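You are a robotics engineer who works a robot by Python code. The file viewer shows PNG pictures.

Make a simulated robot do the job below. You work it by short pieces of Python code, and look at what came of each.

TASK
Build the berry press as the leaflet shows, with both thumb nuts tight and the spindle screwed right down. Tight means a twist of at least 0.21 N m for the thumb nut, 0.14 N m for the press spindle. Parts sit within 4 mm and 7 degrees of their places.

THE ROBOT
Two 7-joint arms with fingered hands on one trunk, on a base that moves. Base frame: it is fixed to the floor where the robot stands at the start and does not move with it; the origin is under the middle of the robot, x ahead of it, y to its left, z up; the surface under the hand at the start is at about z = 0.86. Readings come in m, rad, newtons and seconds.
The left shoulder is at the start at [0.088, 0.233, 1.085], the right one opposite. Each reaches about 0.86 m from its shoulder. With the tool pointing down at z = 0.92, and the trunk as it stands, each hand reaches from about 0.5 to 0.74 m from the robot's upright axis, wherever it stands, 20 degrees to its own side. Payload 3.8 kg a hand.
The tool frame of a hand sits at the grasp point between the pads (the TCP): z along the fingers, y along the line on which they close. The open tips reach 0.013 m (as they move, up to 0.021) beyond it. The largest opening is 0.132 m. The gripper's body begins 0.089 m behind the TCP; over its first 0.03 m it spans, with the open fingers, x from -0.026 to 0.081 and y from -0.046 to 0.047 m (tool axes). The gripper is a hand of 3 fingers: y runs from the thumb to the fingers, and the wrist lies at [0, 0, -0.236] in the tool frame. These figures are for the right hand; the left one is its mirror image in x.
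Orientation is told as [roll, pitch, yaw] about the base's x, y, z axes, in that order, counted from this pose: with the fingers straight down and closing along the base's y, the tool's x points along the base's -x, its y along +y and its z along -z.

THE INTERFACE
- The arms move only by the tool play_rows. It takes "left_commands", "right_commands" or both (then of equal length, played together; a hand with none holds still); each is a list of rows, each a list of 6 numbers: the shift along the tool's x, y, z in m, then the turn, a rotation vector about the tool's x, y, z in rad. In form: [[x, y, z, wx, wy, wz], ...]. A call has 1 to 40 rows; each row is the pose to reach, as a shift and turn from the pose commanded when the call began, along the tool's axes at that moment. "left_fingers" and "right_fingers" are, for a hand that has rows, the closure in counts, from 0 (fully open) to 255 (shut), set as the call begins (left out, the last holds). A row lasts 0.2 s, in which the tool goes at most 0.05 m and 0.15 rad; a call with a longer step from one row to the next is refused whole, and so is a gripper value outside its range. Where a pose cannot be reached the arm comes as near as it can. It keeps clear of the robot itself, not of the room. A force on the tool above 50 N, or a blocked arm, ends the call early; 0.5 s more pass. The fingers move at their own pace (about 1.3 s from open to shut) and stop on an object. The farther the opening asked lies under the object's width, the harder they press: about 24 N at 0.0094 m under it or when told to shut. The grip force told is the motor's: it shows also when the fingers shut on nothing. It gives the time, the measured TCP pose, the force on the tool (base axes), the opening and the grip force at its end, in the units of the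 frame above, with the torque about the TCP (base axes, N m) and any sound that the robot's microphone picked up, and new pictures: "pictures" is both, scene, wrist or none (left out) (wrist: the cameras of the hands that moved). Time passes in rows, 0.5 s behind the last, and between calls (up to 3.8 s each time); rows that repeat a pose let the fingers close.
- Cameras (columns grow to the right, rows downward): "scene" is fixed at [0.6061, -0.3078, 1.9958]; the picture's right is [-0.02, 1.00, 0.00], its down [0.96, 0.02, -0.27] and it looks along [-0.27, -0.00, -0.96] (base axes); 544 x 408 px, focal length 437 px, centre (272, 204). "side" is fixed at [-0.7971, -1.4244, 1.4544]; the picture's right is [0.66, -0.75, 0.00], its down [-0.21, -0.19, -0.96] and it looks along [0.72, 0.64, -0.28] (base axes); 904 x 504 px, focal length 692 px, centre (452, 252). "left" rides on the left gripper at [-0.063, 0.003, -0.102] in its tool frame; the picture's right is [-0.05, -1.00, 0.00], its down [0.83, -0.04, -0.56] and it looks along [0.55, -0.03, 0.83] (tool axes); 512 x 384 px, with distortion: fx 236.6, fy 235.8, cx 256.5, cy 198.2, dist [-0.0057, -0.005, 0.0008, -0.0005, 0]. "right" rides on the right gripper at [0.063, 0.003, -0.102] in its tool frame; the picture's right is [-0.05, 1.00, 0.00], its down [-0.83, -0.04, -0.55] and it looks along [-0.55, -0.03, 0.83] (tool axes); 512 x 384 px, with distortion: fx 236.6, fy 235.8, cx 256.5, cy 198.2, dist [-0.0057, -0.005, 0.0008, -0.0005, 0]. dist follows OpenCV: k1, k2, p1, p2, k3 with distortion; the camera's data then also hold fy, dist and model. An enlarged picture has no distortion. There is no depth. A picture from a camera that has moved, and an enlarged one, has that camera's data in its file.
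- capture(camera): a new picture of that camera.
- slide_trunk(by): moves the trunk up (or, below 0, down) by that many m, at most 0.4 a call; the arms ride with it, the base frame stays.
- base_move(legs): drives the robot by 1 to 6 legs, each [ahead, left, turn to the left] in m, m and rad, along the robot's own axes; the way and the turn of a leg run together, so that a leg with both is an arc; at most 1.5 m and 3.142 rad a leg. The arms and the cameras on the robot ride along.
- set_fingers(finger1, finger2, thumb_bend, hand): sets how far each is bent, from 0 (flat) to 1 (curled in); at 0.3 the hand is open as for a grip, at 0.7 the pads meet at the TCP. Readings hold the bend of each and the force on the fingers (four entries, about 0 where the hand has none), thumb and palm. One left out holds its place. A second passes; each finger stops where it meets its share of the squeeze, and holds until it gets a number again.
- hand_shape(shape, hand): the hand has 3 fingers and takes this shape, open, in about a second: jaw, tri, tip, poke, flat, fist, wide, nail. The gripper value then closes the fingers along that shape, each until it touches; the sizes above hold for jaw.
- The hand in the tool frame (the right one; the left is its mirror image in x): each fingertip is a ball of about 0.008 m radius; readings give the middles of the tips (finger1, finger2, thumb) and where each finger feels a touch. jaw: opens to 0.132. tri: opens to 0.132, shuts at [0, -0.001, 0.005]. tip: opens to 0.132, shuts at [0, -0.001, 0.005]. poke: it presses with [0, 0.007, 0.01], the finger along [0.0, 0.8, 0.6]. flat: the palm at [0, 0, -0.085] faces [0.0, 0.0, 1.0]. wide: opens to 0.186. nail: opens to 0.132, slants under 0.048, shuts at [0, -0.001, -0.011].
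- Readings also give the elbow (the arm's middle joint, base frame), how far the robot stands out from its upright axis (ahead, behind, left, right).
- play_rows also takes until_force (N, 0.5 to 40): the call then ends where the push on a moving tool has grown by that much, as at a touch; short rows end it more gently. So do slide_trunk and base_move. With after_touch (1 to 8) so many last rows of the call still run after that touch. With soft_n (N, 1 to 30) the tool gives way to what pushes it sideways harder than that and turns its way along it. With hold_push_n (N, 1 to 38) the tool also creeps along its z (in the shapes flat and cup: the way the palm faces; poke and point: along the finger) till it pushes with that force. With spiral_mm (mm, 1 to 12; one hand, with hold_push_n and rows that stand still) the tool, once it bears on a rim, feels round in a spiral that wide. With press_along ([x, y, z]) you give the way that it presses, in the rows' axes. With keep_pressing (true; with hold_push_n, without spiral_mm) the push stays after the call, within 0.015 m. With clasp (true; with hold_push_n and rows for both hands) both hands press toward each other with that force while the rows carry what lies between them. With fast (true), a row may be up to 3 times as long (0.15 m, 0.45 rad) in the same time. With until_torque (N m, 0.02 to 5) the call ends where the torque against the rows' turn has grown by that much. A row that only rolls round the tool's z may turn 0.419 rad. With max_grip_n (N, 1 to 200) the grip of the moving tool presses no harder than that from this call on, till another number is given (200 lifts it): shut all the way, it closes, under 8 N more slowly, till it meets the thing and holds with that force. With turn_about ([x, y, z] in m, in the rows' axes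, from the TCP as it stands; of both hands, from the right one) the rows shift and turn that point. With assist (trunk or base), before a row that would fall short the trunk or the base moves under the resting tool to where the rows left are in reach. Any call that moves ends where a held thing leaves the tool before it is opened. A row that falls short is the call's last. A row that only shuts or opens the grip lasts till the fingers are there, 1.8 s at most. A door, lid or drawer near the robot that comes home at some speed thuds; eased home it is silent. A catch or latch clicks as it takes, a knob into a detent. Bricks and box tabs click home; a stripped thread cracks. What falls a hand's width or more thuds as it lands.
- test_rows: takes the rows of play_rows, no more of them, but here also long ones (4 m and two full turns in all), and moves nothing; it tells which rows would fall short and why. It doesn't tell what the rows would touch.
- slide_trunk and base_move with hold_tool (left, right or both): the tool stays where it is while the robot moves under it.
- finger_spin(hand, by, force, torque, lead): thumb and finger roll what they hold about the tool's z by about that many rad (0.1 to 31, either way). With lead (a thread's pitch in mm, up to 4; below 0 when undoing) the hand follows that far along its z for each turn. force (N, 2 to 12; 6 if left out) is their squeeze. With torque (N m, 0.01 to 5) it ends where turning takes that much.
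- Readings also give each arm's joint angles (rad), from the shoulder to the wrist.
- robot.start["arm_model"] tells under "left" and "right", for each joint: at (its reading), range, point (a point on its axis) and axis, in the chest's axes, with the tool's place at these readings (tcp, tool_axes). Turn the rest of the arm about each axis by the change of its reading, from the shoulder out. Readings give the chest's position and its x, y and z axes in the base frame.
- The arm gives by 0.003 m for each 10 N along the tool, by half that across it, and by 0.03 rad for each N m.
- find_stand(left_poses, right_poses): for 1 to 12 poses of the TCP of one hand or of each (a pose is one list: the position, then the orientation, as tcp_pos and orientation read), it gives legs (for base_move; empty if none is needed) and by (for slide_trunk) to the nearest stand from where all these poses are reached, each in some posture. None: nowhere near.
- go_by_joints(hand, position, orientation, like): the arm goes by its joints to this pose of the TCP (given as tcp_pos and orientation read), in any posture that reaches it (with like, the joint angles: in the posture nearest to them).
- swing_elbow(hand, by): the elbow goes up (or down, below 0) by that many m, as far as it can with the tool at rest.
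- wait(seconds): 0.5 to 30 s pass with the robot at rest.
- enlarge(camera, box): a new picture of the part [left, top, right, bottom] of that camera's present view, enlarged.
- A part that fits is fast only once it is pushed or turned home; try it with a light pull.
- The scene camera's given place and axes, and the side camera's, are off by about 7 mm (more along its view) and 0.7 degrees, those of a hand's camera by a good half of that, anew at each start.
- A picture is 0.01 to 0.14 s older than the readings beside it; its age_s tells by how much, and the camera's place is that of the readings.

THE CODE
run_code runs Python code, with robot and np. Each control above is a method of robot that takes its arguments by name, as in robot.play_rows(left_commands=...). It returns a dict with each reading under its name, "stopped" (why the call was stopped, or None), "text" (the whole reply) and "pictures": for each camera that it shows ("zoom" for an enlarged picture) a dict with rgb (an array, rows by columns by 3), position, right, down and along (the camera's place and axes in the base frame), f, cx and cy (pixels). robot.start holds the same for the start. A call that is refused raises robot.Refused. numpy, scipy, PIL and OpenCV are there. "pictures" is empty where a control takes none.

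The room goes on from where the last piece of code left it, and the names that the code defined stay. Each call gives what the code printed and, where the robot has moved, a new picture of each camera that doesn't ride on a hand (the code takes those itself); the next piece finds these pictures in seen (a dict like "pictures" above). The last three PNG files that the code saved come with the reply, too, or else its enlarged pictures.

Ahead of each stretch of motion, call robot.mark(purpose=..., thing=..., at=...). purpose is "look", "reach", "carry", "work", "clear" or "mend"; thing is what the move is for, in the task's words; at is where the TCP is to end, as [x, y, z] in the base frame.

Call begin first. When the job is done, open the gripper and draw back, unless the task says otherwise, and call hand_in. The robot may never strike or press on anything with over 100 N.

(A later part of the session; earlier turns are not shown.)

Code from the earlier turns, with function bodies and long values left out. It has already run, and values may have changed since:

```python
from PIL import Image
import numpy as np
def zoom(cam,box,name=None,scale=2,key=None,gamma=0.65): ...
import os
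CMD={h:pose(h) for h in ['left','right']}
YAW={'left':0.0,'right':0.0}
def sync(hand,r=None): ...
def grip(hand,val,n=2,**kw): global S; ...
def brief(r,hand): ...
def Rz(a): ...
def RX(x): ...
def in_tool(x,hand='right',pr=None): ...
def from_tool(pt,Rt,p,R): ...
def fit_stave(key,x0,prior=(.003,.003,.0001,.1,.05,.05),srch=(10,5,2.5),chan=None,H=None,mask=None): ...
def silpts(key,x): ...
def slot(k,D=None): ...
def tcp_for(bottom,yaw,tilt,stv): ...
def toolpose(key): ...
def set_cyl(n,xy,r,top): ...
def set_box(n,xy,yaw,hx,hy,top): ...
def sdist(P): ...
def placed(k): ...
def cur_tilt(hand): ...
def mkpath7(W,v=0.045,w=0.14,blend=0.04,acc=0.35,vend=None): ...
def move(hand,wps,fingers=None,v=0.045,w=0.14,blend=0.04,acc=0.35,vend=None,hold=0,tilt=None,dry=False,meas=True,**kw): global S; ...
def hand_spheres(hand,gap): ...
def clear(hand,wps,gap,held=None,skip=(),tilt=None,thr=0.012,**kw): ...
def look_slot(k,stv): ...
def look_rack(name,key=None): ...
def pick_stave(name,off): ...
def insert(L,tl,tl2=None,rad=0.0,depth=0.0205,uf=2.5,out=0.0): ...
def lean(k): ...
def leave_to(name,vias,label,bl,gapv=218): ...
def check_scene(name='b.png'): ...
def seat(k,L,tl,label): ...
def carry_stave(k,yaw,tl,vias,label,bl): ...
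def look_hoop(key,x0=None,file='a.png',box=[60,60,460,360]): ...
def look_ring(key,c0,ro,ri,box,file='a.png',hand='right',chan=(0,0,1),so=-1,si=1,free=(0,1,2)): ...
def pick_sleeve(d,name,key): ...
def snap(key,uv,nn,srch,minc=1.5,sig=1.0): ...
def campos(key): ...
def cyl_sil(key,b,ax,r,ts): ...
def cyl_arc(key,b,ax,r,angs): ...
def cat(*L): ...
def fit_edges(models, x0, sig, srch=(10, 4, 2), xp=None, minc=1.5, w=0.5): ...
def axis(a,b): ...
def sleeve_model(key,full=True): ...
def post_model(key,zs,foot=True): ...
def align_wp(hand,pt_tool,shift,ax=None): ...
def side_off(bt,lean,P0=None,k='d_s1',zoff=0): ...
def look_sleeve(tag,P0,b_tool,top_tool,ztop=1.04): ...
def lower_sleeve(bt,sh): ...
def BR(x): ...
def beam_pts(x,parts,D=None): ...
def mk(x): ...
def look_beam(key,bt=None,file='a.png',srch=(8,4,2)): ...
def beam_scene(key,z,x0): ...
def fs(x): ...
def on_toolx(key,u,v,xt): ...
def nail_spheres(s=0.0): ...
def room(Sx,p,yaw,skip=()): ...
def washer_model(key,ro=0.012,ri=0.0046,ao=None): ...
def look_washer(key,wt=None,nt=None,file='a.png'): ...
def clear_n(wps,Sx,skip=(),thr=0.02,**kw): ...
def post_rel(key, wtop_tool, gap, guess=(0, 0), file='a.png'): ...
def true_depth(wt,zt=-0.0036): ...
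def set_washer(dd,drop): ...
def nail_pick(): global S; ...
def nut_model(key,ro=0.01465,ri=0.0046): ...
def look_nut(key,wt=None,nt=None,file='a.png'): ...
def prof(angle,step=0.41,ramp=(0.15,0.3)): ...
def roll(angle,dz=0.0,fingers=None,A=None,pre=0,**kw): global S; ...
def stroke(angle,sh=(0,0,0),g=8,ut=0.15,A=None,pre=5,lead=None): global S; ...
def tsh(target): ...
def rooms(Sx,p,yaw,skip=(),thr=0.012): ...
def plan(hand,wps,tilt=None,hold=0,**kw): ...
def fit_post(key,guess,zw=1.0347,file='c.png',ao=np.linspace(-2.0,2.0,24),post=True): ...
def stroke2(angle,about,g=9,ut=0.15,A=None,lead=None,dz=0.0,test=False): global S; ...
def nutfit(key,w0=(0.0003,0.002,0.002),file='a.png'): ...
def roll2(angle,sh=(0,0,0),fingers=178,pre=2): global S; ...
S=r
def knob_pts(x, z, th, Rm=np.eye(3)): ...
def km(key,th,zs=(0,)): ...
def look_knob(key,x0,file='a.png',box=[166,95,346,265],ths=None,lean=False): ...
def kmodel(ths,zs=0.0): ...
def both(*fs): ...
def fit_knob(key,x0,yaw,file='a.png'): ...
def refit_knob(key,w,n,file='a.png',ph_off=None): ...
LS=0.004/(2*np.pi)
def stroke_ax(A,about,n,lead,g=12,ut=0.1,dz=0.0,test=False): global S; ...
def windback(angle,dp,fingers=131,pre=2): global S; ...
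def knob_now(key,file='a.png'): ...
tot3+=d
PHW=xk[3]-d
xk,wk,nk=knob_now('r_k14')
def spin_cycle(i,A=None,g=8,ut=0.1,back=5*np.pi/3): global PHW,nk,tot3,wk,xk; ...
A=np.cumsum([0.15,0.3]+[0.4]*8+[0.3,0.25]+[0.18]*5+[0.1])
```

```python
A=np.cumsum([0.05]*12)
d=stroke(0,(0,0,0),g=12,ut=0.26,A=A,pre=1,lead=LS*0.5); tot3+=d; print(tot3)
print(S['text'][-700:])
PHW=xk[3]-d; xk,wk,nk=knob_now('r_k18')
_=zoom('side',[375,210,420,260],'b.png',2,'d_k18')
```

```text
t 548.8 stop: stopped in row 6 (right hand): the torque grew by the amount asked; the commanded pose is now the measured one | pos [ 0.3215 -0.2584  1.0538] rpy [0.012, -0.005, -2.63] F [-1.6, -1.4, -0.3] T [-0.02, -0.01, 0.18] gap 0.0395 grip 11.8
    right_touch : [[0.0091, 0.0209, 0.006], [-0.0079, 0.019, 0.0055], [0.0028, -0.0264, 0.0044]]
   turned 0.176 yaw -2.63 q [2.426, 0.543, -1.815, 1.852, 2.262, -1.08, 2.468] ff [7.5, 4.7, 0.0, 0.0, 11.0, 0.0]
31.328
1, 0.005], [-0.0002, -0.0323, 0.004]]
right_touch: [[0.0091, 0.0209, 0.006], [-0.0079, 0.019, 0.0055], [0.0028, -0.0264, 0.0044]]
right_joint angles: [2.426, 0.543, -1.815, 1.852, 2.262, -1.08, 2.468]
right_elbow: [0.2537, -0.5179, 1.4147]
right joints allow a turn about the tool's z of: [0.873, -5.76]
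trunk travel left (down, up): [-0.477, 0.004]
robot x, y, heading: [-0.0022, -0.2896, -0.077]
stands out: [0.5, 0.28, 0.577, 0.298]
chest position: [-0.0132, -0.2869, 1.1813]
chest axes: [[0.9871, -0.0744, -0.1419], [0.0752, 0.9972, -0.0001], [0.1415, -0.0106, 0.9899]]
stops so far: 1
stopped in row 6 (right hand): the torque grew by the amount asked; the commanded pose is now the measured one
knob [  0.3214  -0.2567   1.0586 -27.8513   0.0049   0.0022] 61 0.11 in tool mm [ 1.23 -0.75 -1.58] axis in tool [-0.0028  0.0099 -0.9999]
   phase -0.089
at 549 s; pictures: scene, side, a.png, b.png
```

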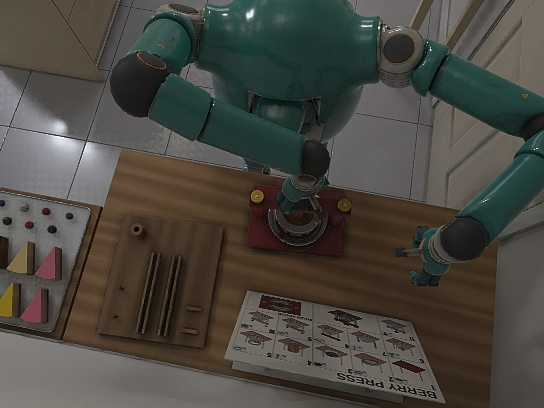

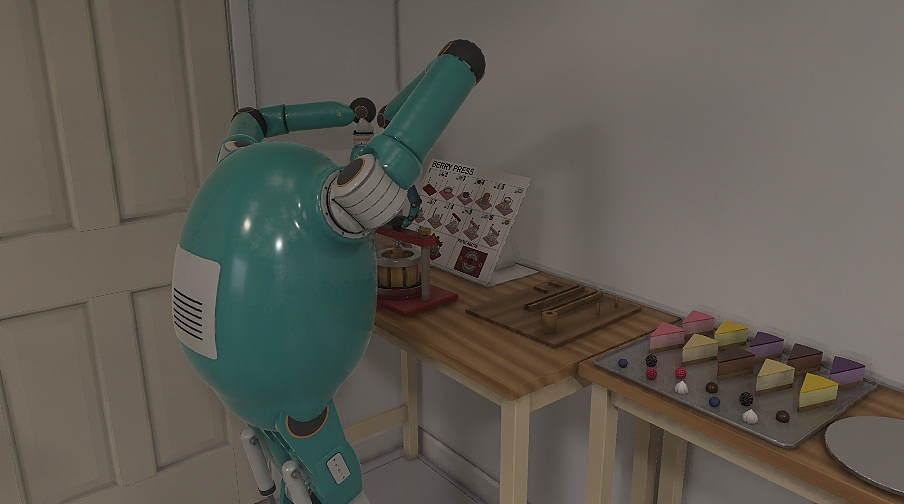

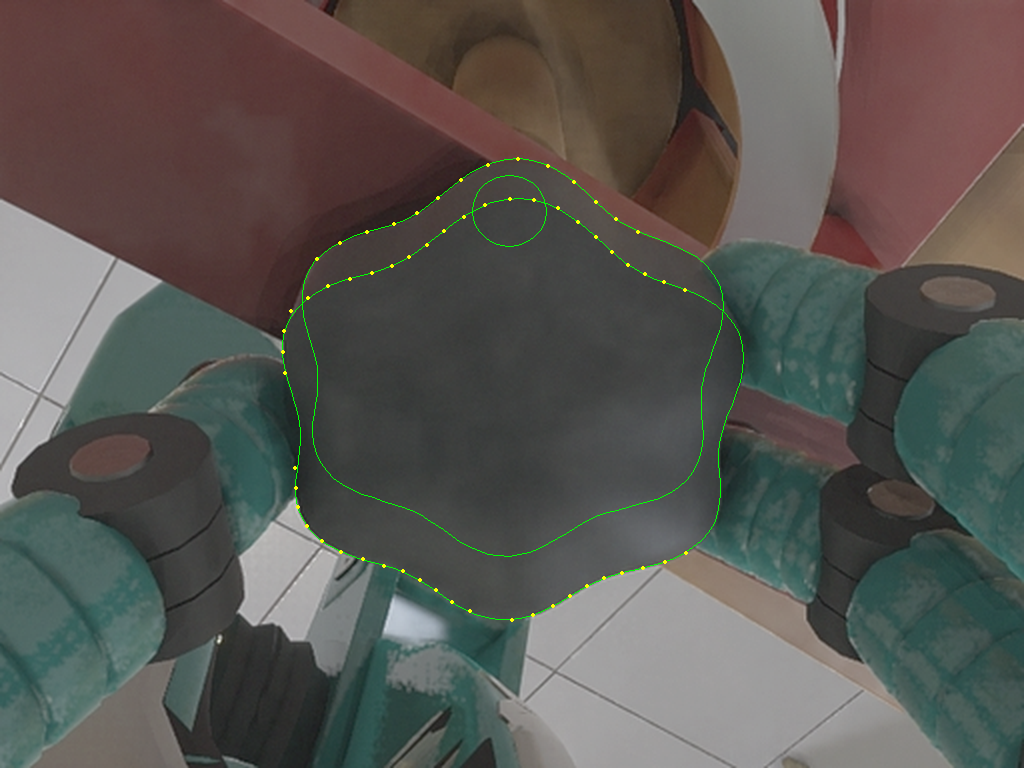

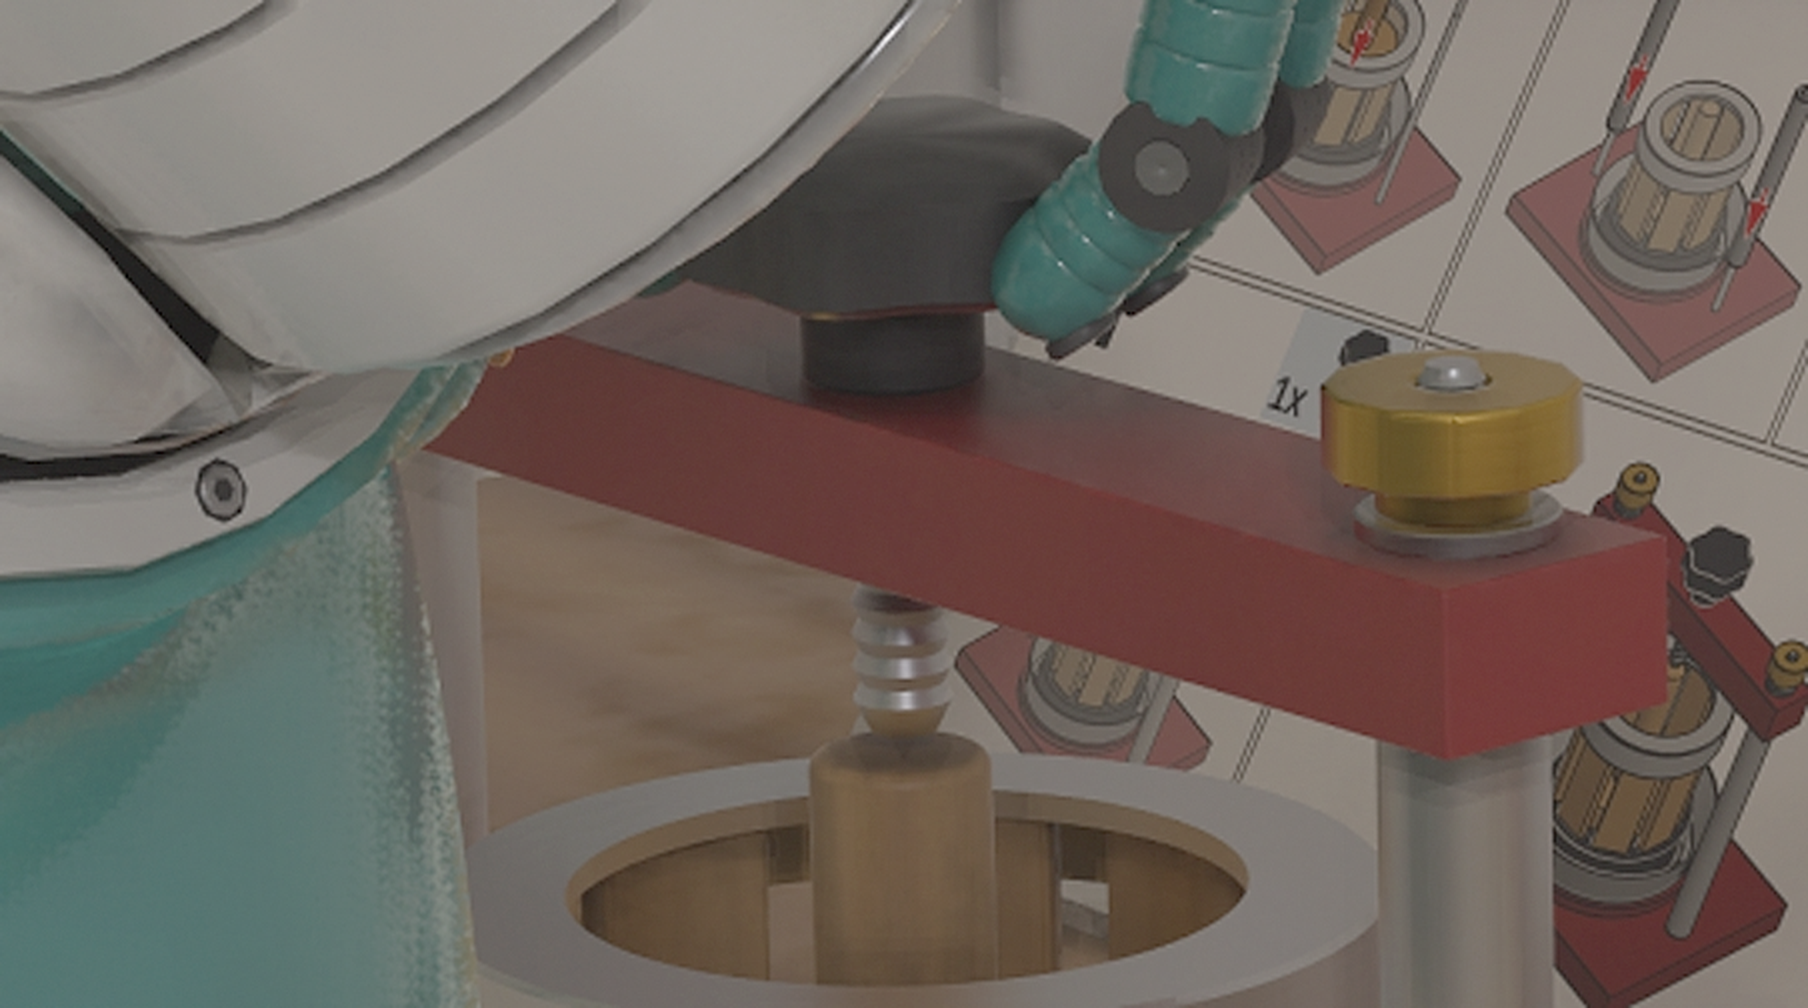

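```python
for i in range(2):
    r=robot.wait(seconds=0.5); S=r; brief(r,'right')
```

```text
t 549.3 stop: None | pos [ 0.3215 -0.2584  1.0538] rpy [0.009, -0.003, -2.632] F [-0.84, -0.63, 0.29] T [0.02, -0.01, 0.19] gap 0.0395 grip 12.3
    right_touch : [[0.0088, 0.0205, 0.0059], [-0.0075, 0.0183, 0.0054], [0.0023, -0.0259, 0.0038]]
 t 549.8 stop: None | pos [ 0.3215 -0.2584  1.0538] rpy [0.009, -0.003, -2.632] F [-0.18, -0.96, 0.03] T [-0.02, 0.02, 0.2] gap 0.0395 grip 12.0
    right_touch : [[0.0091, 0.0208, 0.0064], [-0.0084, 0.0186, 0.0049], [0.0036, -0.0261, 0.0037]]
at 550 s; pictures: scene, side
```

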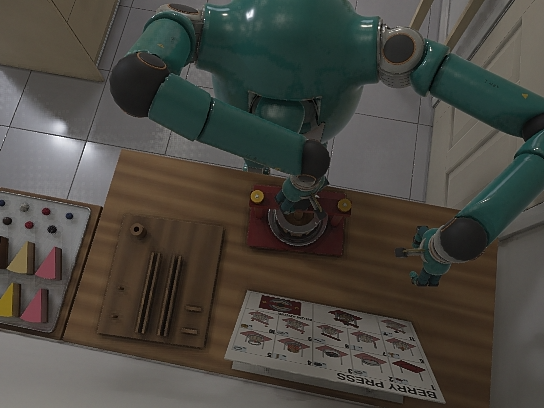

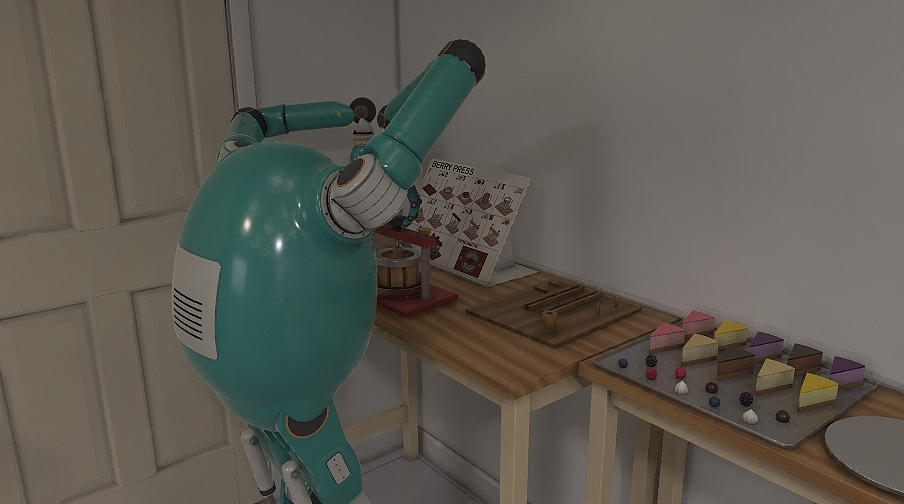

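```python
set_cyl('spindle',[0.3225,-0.2565],0.027,1.061); sync('right')
p=CMD['right'][0]; y0=YAW['right']
wps=[[p[0],p[1],1.105,y0+0.2],[0.37,-0.42,1.13,-1.9],[0.42,-0.56,1.10,-1.5]]
kw=dict(blend=0.025,w=0.148)
ok=move('right',wps,dry=True,**kw); c=clear('right',wps,0.066,thr=0.03,**kw)
if ok and c>0.0:
    robot.mark(purpose='clear',thing='press spindle',at=[0.42,-0.56,1.10])
    grip('right',122,3); sync('right')
    move('right',wps,fingers=60,**kw)
    _=zoom('scene',[240,165,360,265],'a.png',2,'s_f1')
    _=zoom('side',[350,205,470,320],'b.png',2,'d_f1')
    _=zoom('scene',[215,280,455,408],'c.png',2,'s_f2')
```

```text
test 11 every row is in reach
  clearance mm: {'beam': (12.3, 1), 'spindle': (3.8, 1)} rows 11
 t 551.4 stop: None | pos [ 0.3216 -0.2582  1.0539] rpy [0.008, -0.003, -2.638] F [0.03, -0.26, 0.08] T [-0.03, 0.0, -0.04] gap 0.0689 grip 0.1
   tips [[0.012, 0.042, 0.005], [-0.0117, 0.042, 0.0045], [0.0, -0.0438, 0.0043]] ff [0.0, 0.0, 0.1, 0.0, 0.1, 0.0] bend [0.49, 0.49, 0.49]
 t 554.1 stop: None | pos [ 0.4191 -0.5604  1.1027] rpy [0.001, -0.002, -1.501] F [-1.2, -0.1, -0.2] T [0.01, -0.02, -0.03] gap 0.0976 grip 0.1
   err mm [-0.9 -0.4  2.7] mrad [-2. -1. -1.] q [2.136, 1.297, -1.724, 1.801, 2.032, -1.491, 0.712]
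at 554 s; pictures: scene, side, a.png, b.png, c.png
```

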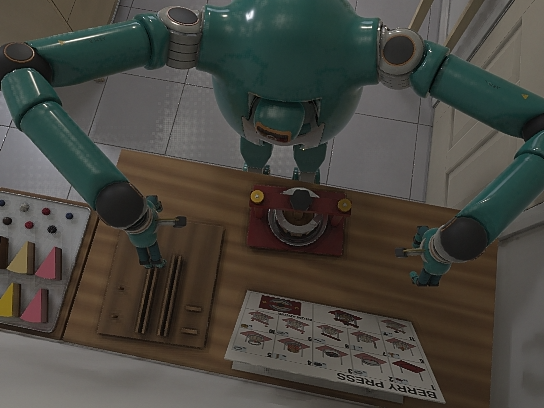

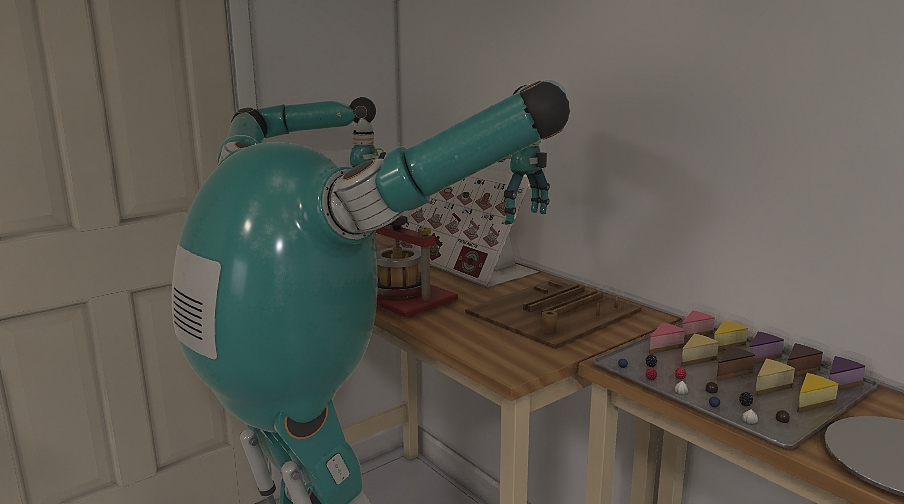

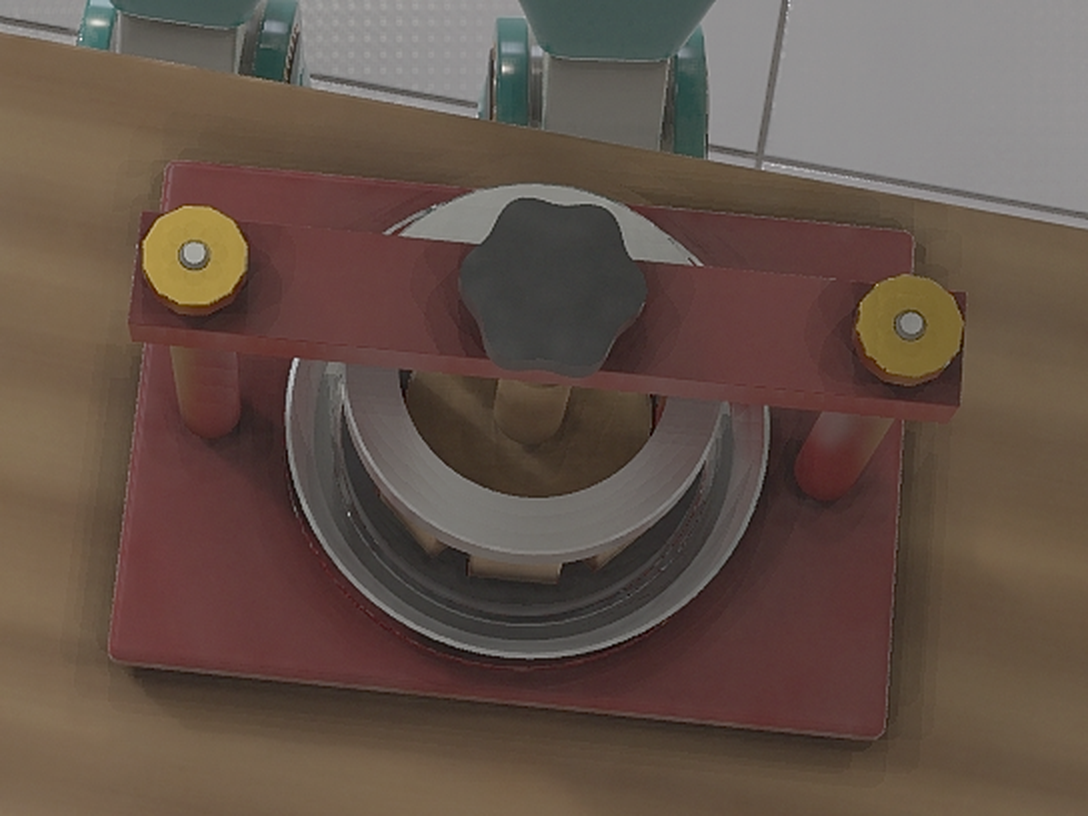

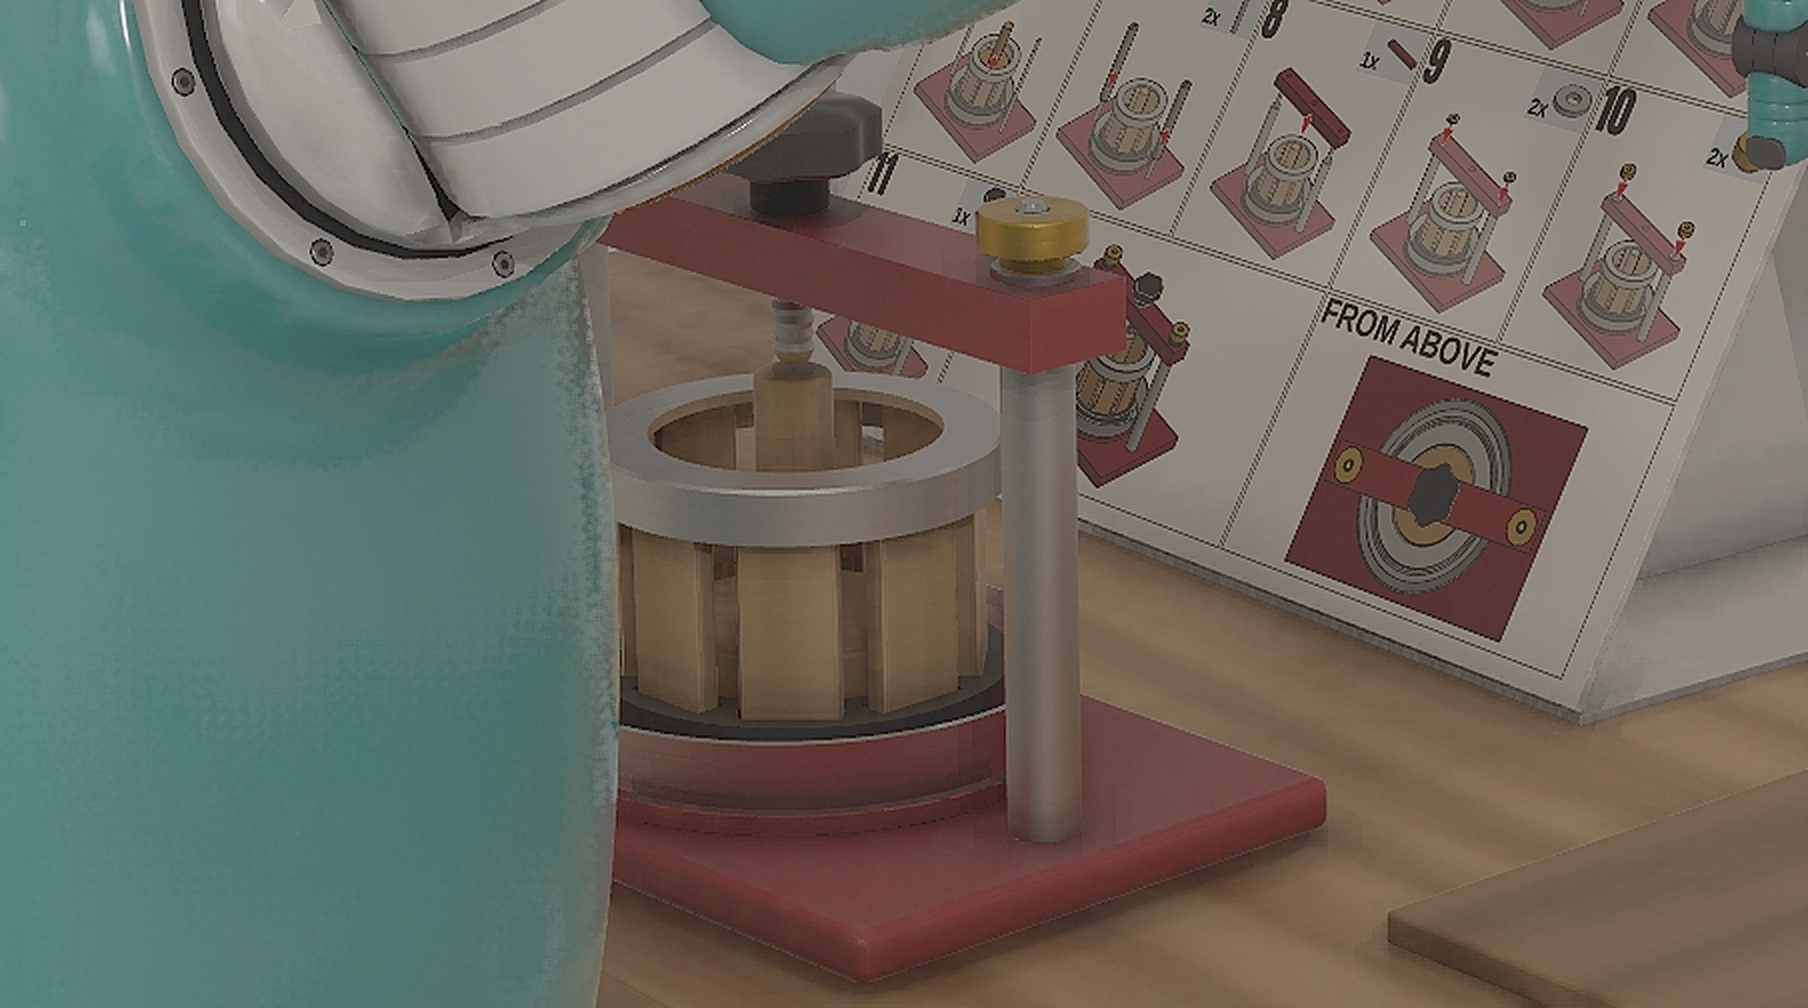

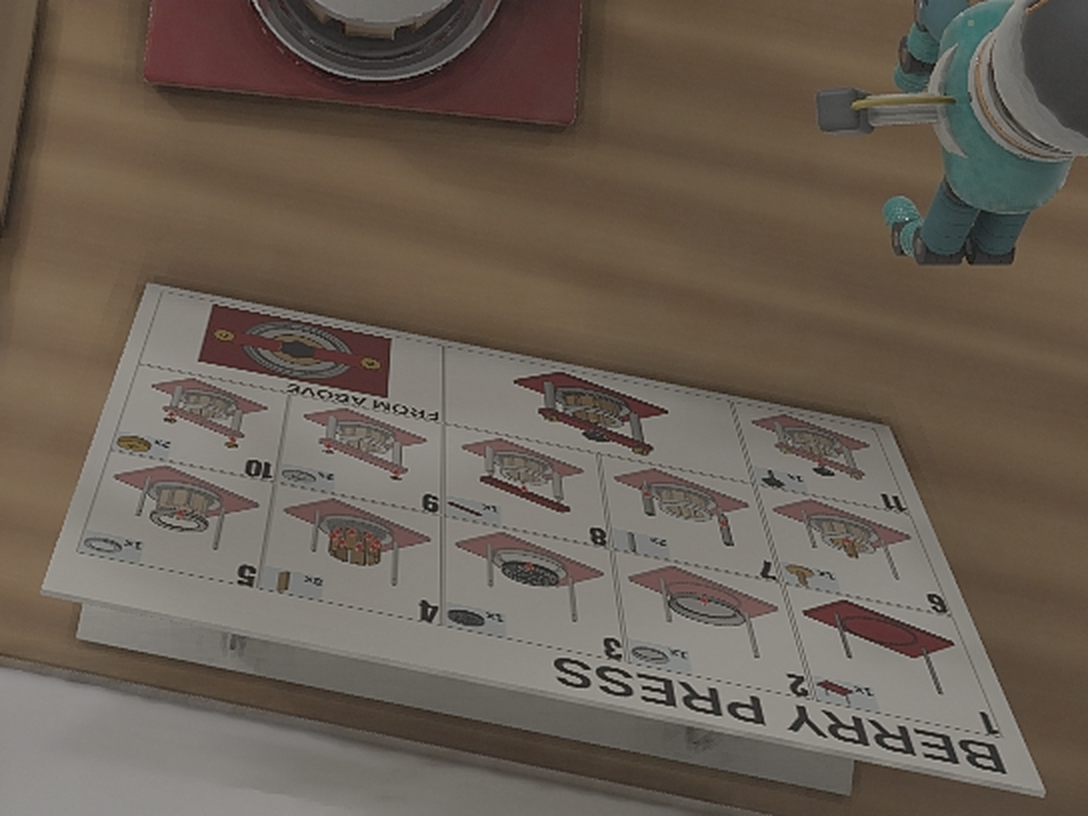

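```python
a=robot.start['pictures']['scene']['rgb']; b=robot.capture(camera='scene')['pictures']['scene']['rgb']
g=lambda im:(255*(np.asarray(im)/255.)**0.65).astype(np.uint8)
Image.fromarray(np.concatenate([g(a),g(b)],1)).resize((2176,816)).save('a.png')
a2=robot.start['pictures']['side']['rgb']; b2=robot.capture(camera='side')['pictures']['side']['rgb']
Image.fromarray(np.concatenate([g(a2)[150:,350:],g(b2)[150:,350:]],1)).resize((2216,708)).save('b.png')
print(S['left_finger_gap'],S['right_finger_gap'],S['left_force'],S['right_force'])
```

```text
0.0496 0.0976 [-0.3, 0.3, 0.5] [-1.2, -0.1, -0.2]
at 554 s; pictures: none, as the robot has not moved
```

View a.png

```text
The path a.png is not an absolute path, it should start with `/`. Maybe you meant /a.png?
```

```python
Image.fromarray(np.concatenate([g(a),g(b)],1)).resize((1632,612)).save('cmp1.png')
Image.fromarray(np.concatenate([g(a2)[150:,350:],g(b2)[150:,350:]],1)).resize((1662,531)).save('cmp2.png')
print(os.getcwd())
```

```text
/workdir/runs/start0
at 554 s; pictures: cmp1.png, cmp2.png
```

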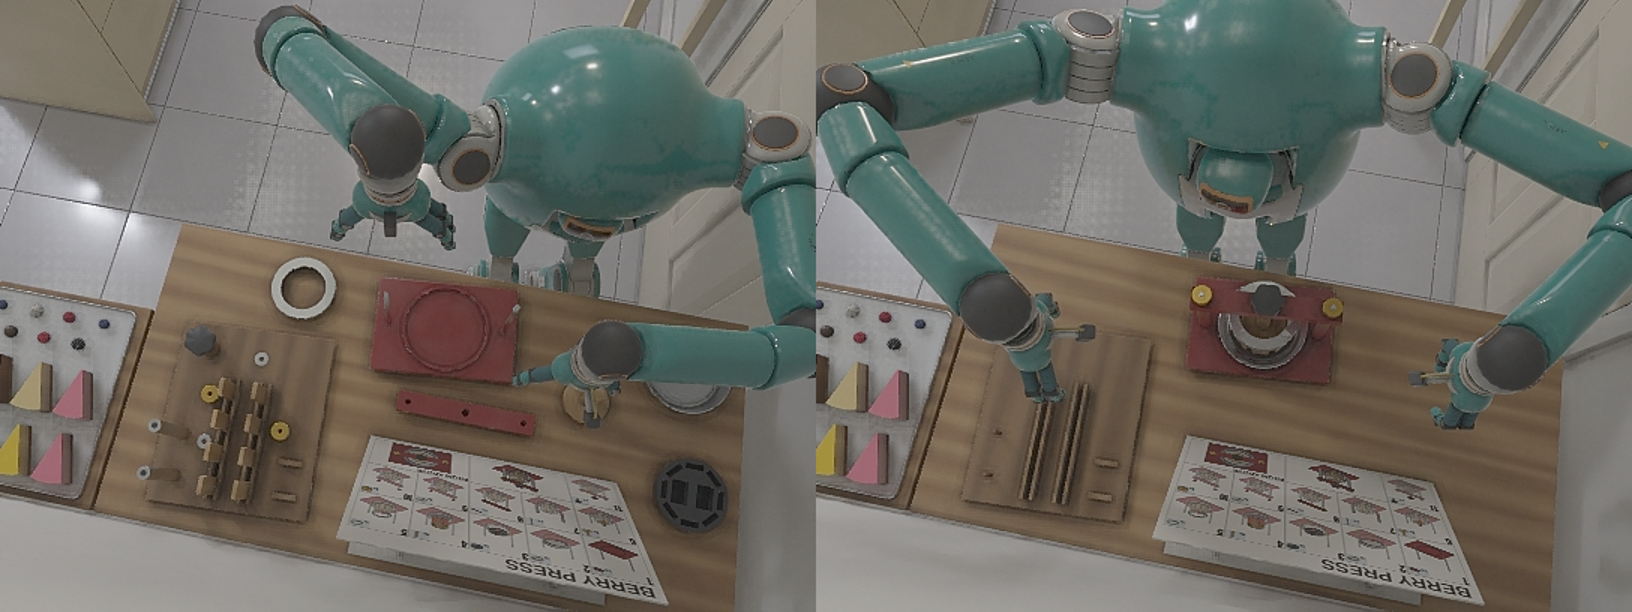

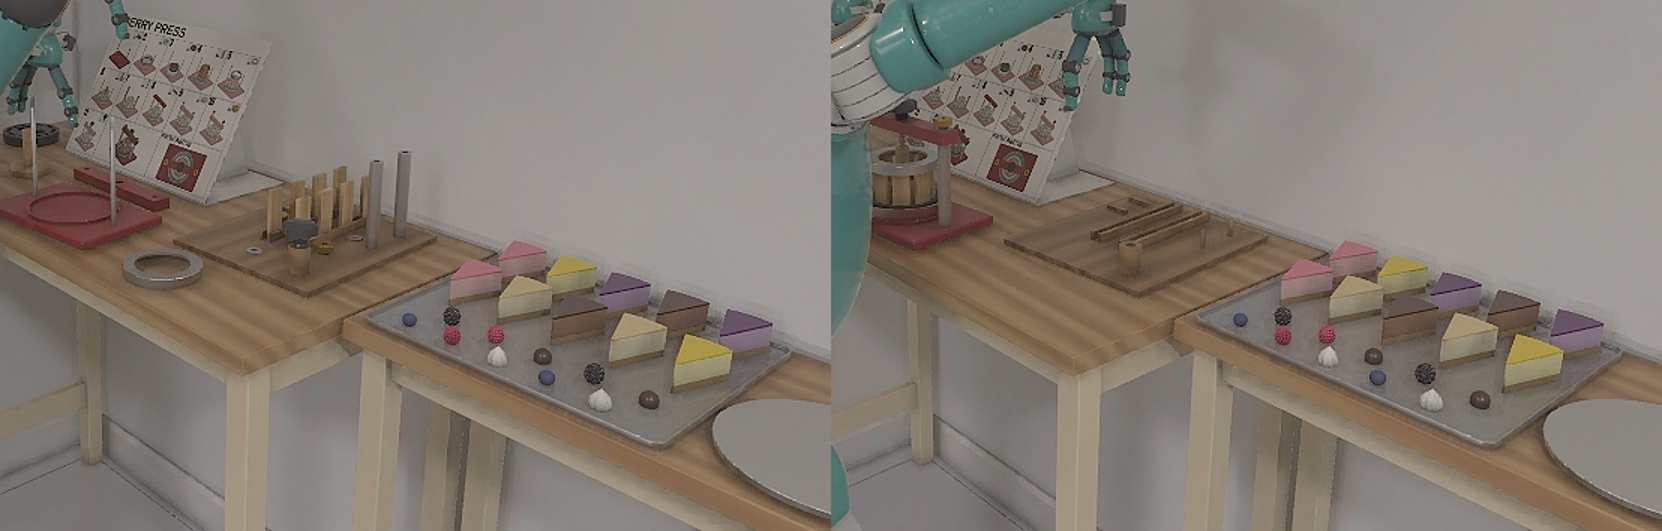

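Request:
hand_in()

```text
Handed in.
```

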